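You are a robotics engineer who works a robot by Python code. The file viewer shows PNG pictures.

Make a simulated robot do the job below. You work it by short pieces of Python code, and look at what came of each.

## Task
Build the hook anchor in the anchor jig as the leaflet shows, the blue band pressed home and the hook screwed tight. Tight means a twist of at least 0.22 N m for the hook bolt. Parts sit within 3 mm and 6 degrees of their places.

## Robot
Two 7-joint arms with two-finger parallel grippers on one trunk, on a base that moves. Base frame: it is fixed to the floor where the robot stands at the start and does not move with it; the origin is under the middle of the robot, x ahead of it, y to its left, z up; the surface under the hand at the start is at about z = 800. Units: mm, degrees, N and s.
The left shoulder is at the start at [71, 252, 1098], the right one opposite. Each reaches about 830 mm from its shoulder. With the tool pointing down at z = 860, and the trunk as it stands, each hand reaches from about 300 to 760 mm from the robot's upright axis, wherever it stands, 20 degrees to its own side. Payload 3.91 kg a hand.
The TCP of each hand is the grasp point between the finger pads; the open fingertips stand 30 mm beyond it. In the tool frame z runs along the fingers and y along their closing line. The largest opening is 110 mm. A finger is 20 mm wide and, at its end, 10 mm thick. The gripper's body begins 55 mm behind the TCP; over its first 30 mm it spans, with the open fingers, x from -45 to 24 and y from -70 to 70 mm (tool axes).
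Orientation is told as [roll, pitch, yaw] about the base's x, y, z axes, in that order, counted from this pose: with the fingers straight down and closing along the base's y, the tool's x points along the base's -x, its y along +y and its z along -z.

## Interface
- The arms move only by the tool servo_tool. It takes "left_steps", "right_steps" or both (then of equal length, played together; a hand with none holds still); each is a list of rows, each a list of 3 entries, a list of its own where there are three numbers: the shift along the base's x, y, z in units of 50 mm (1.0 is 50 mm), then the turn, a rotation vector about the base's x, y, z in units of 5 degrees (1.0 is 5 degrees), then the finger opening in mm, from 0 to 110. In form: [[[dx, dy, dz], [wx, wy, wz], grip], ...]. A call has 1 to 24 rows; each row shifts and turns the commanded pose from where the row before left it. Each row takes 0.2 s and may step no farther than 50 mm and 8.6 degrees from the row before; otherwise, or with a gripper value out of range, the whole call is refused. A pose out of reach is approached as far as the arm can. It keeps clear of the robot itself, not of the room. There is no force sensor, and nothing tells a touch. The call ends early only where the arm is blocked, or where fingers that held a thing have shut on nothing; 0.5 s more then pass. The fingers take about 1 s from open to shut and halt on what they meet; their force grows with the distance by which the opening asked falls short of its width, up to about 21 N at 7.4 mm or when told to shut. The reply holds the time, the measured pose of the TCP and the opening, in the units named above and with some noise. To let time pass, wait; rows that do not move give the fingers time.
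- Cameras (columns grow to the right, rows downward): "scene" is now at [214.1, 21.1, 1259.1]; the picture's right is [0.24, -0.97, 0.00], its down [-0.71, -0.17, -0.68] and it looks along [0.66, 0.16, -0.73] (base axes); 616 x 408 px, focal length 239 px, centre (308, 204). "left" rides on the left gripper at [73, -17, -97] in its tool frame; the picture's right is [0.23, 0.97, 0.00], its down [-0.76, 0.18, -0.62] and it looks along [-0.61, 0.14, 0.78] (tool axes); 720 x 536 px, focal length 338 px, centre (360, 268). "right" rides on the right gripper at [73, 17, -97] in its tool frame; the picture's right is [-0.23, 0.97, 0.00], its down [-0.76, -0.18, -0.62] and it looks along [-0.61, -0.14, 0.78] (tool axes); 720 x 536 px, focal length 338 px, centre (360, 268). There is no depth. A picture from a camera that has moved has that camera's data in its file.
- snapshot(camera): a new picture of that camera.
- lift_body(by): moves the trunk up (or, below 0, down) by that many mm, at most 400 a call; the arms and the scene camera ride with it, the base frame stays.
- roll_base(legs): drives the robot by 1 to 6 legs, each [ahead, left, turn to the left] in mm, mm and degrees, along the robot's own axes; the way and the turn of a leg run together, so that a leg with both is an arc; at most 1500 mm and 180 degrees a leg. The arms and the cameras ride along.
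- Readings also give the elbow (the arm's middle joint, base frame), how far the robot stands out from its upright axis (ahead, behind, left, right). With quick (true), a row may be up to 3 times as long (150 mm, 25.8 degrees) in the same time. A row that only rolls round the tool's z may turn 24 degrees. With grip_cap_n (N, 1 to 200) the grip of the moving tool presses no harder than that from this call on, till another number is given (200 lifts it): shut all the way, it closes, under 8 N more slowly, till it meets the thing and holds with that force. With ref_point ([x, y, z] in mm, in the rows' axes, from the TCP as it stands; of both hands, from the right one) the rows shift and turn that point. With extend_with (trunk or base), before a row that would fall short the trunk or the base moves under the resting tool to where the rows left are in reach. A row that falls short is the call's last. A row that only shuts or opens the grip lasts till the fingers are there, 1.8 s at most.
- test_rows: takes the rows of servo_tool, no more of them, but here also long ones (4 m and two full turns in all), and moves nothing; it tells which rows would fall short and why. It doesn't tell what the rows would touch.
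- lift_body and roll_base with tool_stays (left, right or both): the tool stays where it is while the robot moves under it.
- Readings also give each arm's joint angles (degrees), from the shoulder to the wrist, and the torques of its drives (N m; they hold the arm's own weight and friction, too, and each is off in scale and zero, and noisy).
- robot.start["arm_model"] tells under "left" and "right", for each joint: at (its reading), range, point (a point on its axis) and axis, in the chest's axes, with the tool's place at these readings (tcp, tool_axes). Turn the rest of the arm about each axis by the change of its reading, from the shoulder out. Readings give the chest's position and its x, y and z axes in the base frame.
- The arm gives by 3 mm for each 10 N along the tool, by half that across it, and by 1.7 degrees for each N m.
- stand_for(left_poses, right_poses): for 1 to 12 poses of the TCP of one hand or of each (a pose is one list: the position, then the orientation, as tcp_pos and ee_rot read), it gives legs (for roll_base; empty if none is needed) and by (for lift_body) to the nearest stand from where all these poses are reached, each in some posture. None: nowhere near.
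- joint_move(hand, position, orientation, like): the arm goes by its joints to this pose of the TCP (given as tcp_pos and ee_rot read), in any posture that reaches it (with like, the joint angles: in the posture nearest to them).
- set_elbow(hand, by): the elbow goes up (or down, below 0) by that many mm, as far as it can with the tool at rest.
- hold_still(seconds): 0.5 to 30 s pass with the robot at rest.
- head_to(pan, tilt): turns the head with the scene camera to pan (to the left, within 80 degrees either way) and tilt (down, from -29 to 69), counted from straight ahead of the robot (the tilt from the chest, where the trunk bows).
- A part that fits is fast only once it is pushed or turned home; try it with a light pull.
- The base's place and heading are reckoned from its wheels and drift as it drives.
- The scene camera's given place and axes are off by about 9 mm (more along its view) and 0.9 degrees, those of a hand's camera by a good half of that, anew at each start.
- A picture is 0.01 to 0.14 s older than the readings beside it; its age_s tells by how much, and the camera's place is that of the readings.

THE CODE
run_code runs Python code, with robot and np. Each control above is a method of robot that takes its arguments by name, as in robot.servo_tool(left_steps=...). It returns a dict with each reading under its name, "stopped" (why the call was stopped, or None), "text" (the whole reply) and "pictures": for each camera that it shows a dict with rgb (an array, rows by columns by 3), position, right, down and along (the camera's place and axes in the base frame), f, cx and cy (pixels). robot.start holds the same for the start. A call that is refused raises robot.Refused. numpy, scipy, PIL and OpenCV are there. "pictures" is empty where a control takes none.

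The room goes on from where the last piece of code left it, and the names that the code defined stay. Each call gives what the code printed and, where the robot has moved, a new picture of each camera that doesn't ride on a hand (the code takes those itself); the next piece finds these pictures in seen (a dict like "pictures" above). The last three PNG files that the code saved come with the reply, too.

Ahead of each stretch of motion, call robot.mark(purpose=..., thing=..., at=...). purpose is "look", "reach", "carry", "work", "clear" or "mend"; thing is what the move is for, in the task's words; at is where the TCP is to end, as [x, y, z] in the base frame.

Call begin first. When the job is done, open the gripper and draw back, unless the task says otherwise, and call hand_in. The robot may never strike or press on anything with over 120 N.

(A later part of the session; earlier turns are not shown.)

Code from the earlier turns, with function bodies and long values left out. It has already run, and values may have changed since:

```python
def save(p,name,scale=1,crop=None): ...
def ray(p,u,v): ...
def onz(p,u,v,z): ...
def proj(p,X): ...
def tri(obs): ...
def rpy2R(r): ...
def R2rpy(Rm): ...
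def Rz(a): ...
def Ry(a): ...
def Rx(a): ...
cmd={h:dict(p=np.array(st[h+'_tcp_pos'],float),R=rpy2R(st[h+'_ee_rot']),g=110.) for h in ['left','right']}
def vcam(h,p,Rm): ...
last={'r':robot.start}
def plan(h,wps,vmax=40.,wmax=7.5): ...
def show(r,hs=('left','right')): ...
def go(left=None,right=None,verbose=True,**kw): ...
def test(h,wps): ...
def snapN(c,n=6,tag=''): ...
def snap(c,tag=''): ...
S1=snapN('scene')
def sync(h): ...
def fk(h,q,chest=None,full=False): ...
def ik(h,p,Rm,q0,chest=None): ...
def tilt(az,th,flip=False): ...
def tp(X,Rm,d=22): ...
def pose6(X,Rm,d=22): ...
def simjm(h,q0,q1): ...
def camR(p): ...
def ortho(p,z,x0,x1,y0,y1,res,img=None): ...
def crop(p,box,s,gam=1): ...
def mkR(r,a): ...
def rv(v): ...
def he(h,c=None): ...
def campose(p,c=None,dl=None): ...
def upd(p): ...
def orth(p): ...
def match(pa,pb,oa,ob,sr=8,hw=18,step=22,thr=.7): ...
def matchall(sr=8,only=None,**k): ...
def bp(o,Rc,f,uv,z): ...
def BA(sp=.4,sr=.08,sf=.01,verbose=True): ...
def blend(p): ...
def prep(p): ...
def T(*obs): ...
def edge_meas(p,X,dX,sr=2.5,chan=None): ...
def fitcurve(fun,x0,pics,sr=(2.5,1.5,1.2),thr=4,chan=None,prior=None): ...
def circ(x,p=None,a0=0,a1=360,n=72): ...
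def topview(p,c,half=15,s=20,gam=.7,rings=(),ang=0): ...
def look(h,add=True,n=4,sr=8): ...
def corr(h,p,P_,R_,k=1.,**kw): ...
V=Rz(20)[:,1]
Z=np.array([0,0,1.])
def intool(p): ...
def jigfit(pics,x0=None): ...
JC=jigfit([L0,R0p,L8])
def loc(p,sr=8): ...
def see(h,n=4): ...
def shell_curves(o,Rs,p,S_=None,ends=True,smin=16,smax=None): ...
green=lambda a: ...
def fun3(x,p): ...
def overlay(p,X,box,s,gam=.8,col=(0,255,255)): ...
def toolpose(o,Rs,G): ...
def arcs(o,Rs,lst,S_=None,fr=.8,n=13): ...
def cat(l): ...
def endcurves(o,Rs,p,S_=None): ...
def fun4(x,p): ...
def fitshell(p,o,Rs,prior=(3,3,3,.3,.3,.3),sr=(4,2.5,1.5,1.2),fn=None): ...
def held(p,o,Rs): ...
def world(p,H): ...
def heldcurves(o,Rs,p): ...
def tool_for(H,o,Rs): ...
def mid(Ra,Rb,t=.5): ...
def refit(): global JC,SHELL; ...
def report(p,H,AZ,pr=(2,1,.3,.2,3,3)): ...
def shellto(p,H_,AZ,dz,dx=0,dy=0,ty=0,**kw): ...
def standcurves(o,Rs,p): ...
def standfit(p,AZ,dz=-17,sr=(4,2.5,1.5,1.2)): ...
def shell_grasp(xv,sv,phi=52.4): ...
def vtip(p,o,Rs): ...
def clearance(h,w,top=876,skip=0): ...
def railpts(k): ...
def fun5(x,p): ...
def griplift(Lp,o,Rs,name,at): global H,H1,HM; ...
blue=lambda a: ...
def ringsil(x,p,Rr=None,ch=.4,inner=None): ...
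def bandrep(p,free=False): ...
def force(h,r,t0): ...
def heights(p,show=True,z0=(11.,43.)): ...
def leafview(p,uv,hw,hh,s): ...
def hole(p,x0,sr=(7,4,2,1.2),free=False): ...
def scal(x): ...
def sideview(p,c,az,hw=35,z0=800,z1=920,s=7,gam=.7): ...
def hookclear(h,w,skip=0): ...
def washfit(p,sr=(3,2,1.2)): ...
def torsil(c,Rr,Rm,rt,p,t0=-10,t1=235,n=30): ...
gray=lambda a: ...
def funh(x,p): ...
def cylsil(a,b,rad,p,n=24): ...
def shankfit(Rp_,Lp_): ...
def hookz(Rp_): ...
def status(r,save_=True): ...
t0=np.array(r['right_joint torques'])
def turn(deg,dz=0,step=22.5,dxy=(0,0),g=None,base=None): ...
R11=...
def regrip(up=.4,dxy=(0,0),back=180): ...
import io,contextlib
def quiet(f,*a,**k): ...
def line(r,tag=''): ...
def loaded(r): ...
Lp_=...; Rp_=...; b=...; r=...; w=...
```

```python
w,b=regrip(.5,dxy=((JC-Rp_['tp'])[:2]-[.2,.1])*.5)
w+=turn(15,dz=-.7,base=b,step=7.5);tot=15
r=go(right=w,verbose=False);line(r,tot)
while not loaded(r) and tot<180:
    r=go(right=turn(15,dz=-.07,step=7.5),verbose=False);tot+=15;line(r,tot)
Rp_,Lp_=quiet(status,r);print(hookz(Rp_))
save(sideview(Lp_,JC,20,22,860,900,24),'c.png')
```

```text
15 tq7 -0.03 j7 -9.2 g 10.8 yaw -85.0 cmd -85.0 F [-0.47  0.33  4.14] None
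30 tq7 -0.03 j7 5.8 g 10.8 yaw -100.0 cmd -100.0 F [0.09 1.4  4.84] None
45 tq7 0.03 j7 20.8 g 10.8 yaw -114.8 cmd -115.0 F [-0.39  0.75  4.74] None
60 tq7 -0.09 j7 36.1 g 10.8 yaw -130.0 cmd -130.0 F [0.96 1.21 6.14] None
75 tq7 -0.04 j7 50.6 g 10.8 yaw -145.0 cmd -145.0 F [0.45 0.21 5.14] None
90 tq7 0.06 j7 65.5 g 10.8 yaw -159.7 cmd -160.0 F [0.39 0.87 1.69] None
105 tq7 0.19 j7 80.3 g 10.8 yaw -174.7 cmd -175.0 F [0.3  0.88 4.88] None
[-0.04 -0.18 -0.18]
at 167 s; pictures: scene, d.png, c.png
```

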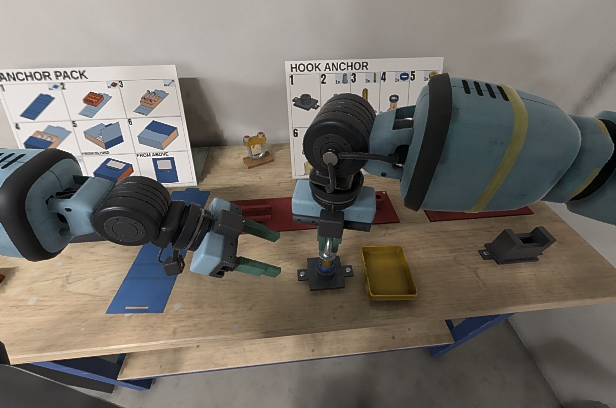

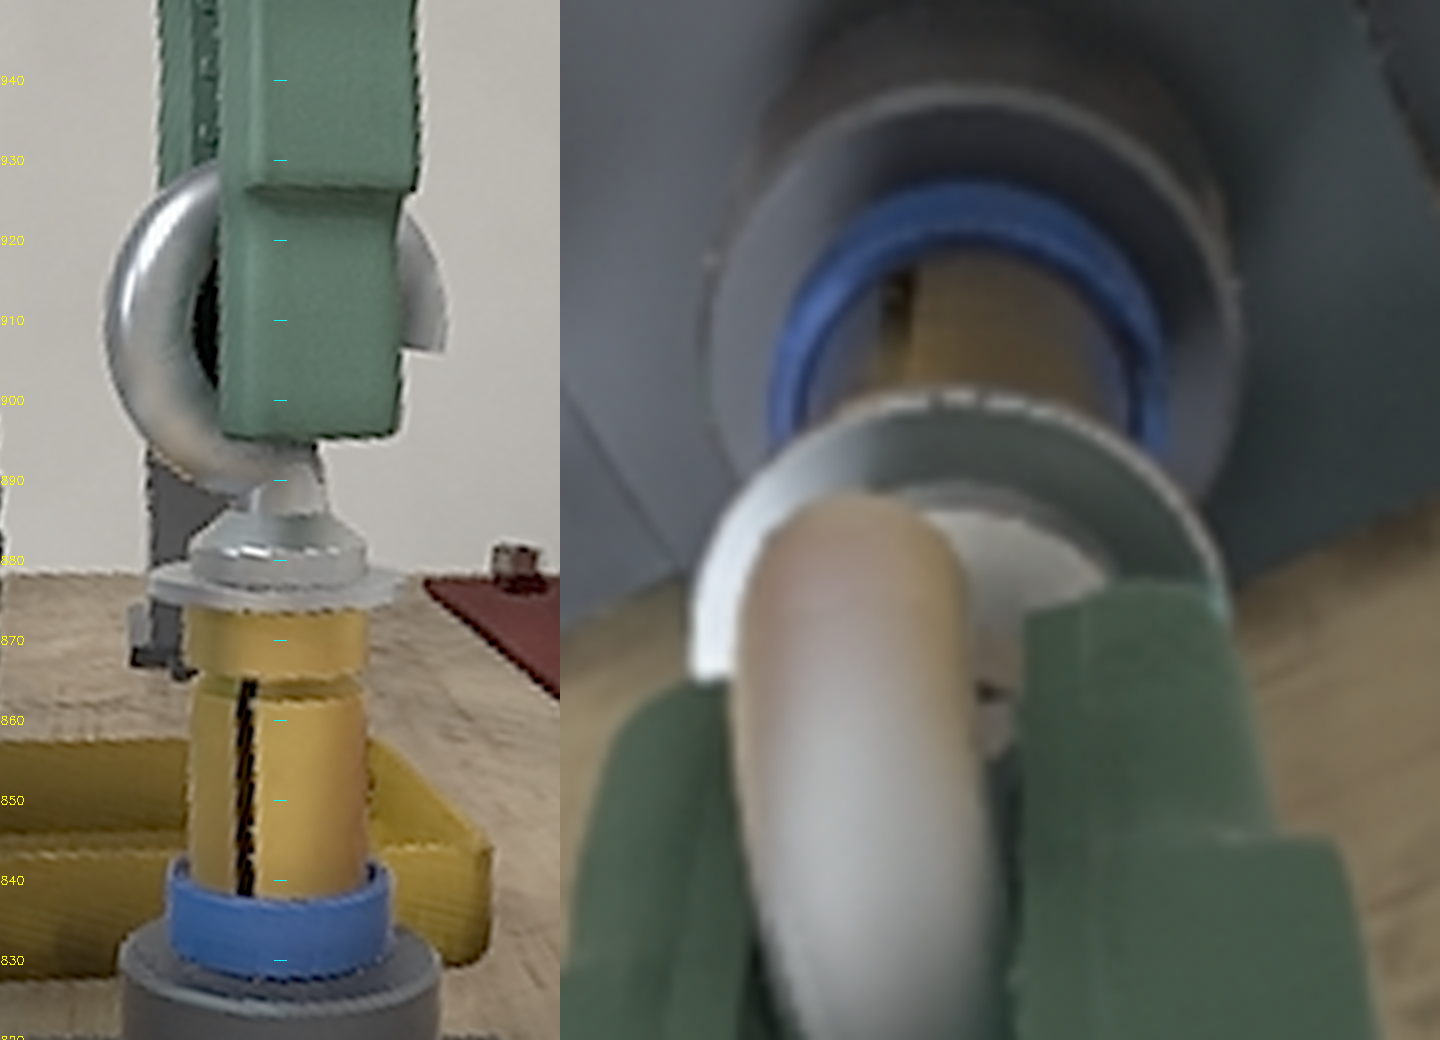

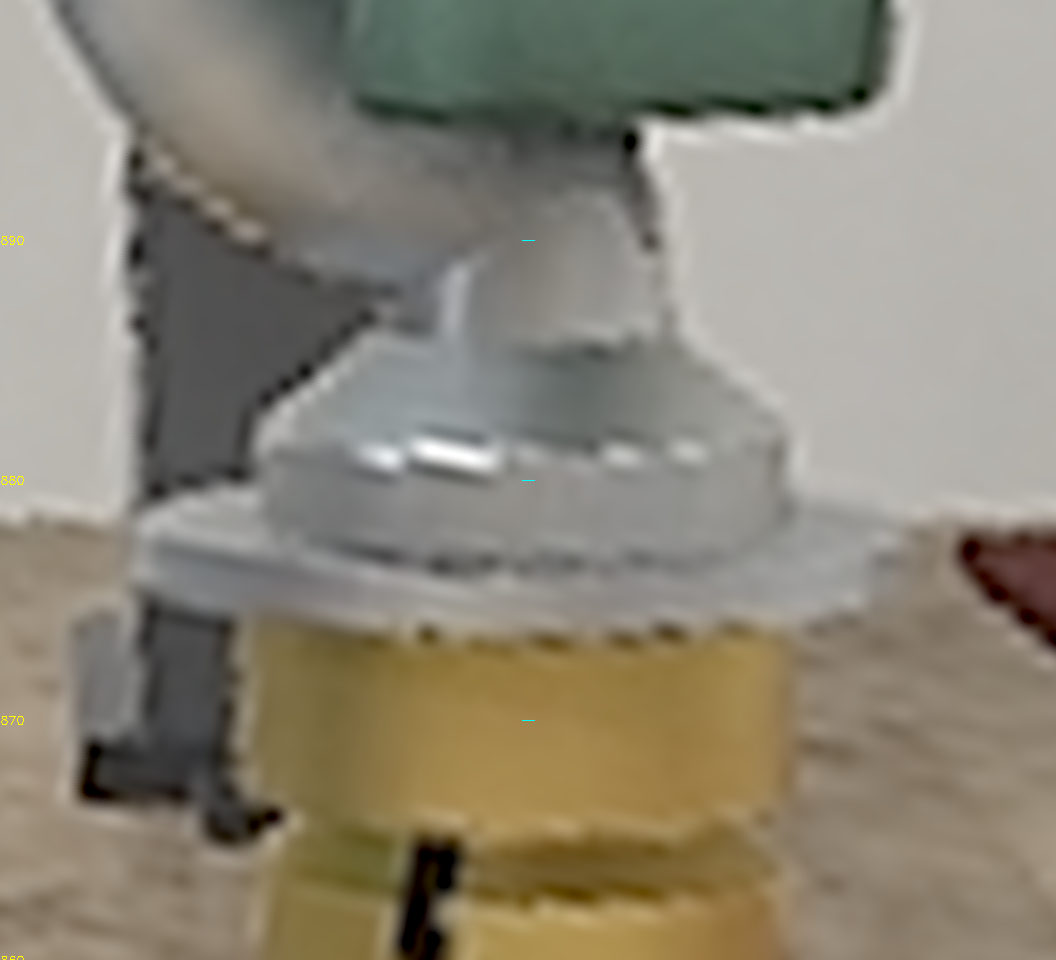

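```python
for k in range(4):
    r=go(right=turn(6,dz=-.03,step=3),verbose=False);tot+=6;line(r,tot)
    if k>=1 and r['right_joint torques'][6]+.04>.33 or r['right_gripper_width']>11.6 or r['stopped']: break
r=robot.hold_still(seconds=.5);last['r']=r;line(r,'hold')
Rp_,Lp_=quiet(status,r)
```

```text
111 tq7 0.27 j7 86.2 g 10.8 yaw 179.5 cmd 179.0 F [0.34 0.52 5.11] None
117 tq7 0.34 j7 92.0 g 10.8 yaw 173.6 cmd 173.0 F [-0.18  0.27  2.01] None
hold tq7 0.23 j7 92.1 g 10.8 yaw 173.4 cmd 173.0 F [-0.61  0.14  1.32] None
at 169 s; pictures: scene, d.png
```

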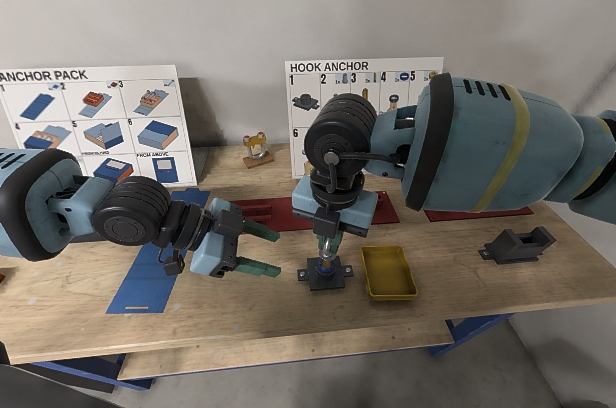

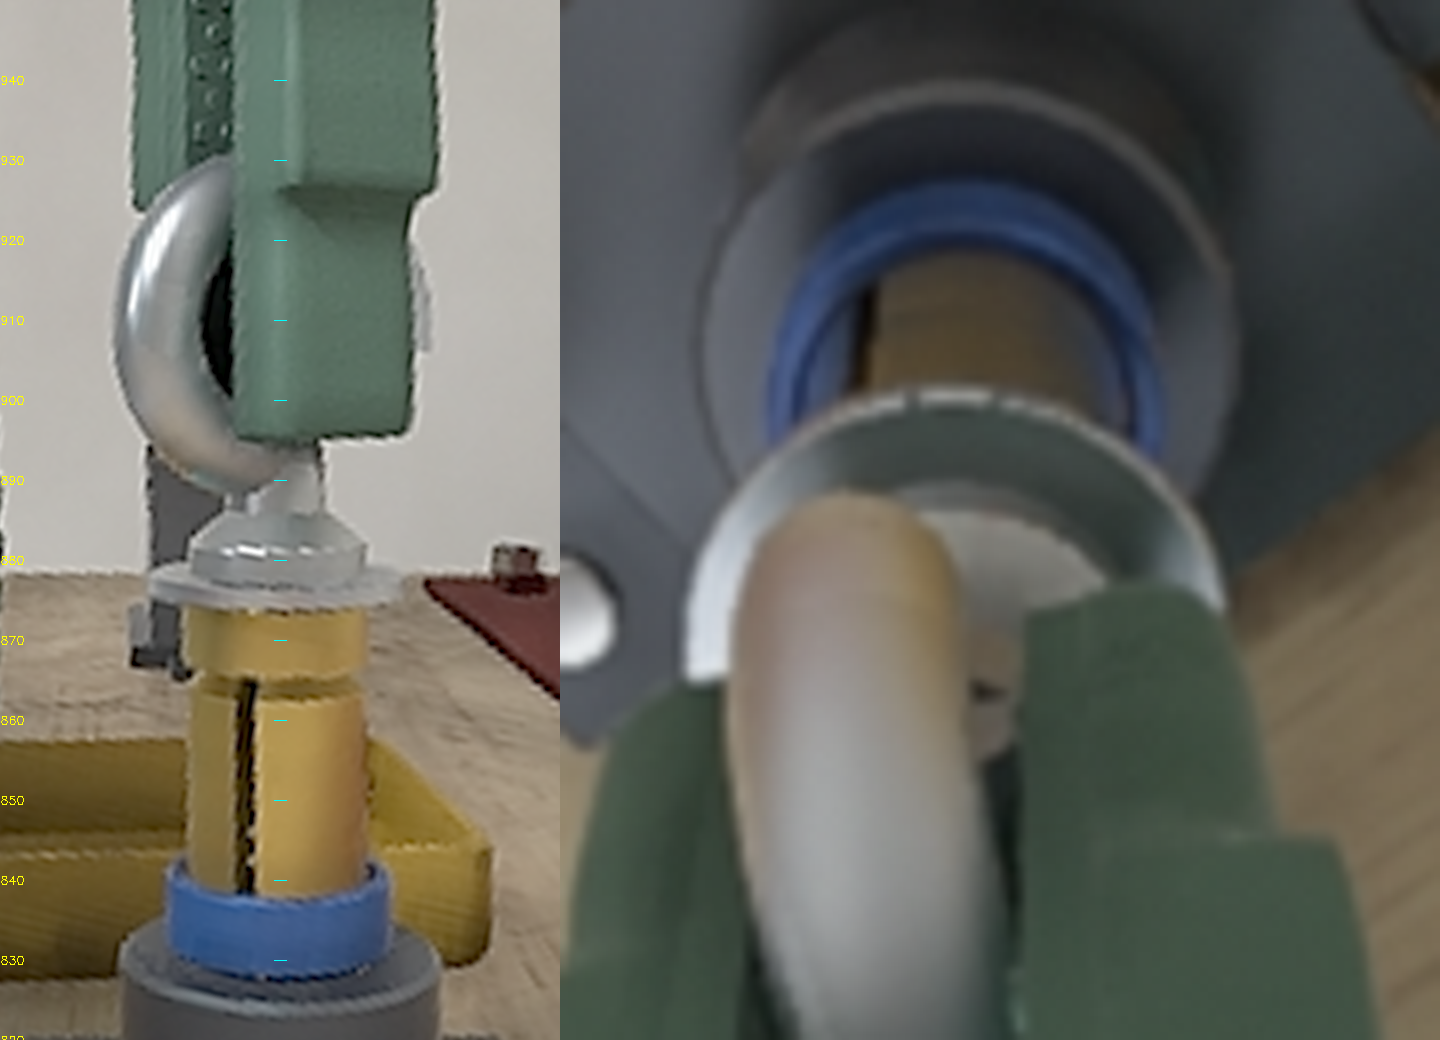

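```python
c=cmd['right']['p'];pe=c+[0,-90,110]
robot.mark(purpose='clear',thing='hook bolt',at=pe.tolist())
r=go(right=[dict(g=56)]);line(r,'open')
wr=[dict(p=c+60*Z,n=2),dict(p=pe)]
wl=[dict(p=cmd['left']['p']+50*V+40*Z,n=5)]
rr=robot.test_rows(right_steps=plan('right',wr)[0],left_steps=plan('left',wl)[0]);print(rr['text'])
r=go(right=wr,left=wl if 'every row' in rr['text'] else None)
Lf=see('left');Sf=snapN('scene')
save(sideview(Lf,JC,20,50,790,945,7),'c.png');save(np.vstack([crop(S1,(0,100,616,340),2),crop(Sf,(0,100,616,340),2)]),'s.png')
```

```text
right pos [455.5  46.8 925.3] rot [ -0.2   0.1 173.3] g 56.0 | cmd [455.3   46.69 926.28] [ -0.27  -0.14 173.  ]
open tq7 -0.07 j7 92.5 g 56.0 yaw 173.3 cmd 173.0 F [-0.76  0.41  2.29] None
every row is in reach
left pos [401.6 200.  943.1] rot [  0.  -51.9 -69.7] g 60.3 | cmd [399.19 200.97 944.09] [ -0. -52. -70.]
right pos [ 455.6  -42.8 1036.6] rot [ -0.3   0.1 173.3] g 56.0 | cmd [ 455.3   -43.31 1036.28] [ -0.27  -0.14 173.  ]
loc n 389 dl [-0.6  -1.07  0.53  0.03 -0.12  0.01] tool [400.91 199.44 943.78] [  0.15 -51.89 -69.71] minus cmd [ 1.73 -1.53 -0.31]
at 171 s; pictures: scene, c.png, s.png
```

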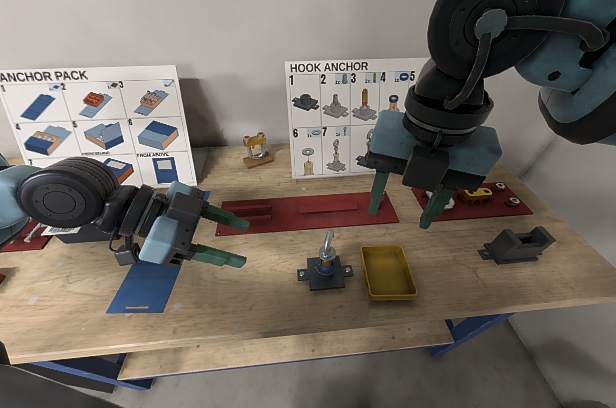

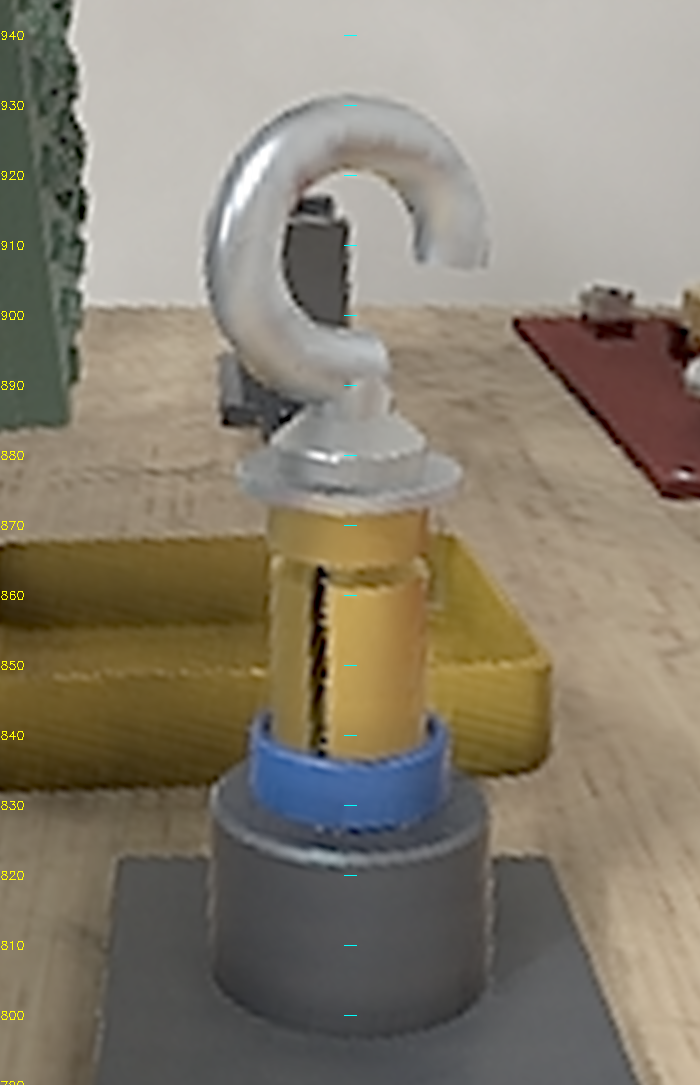

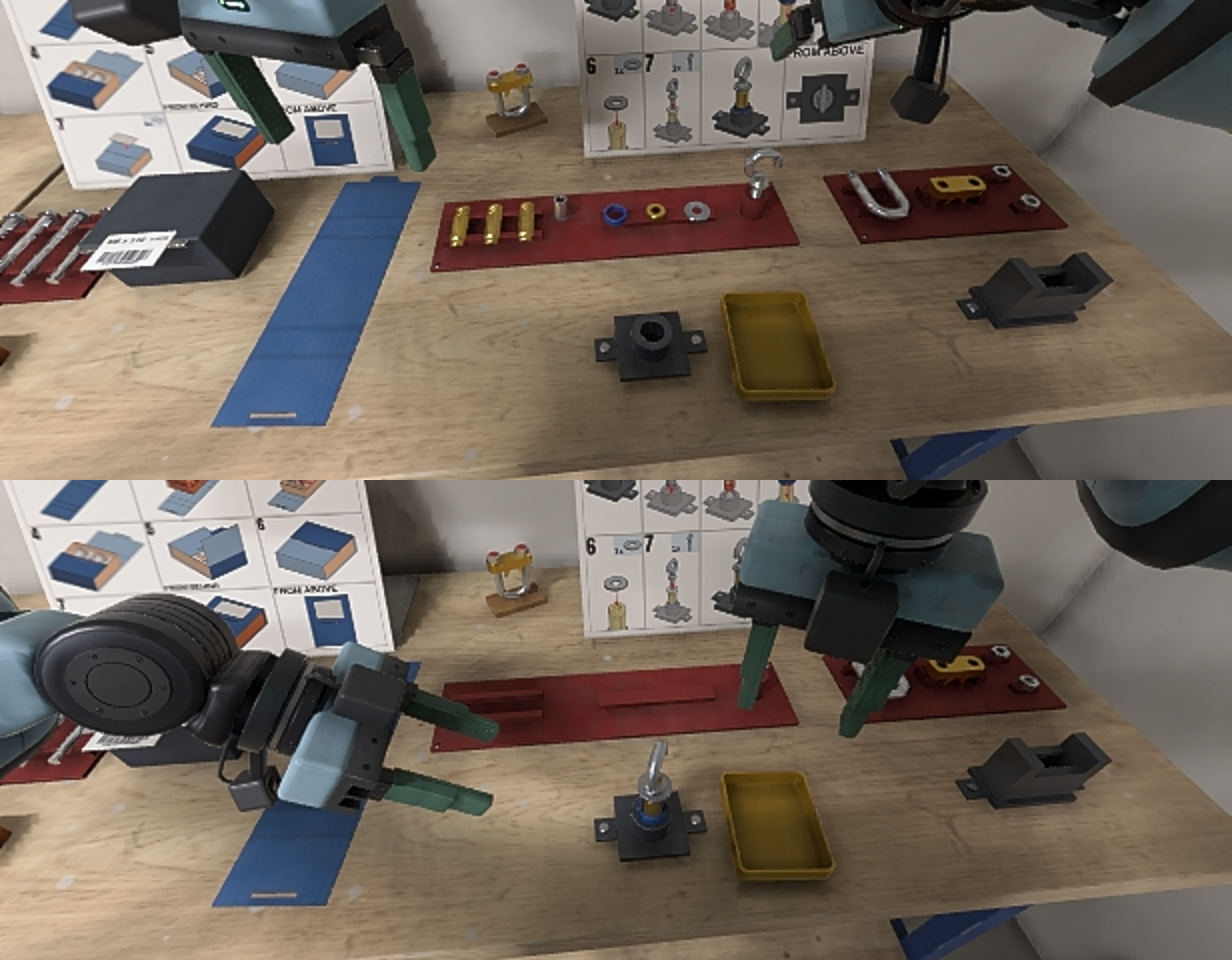

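Request:
hand_in()

```text
Handed in.
```

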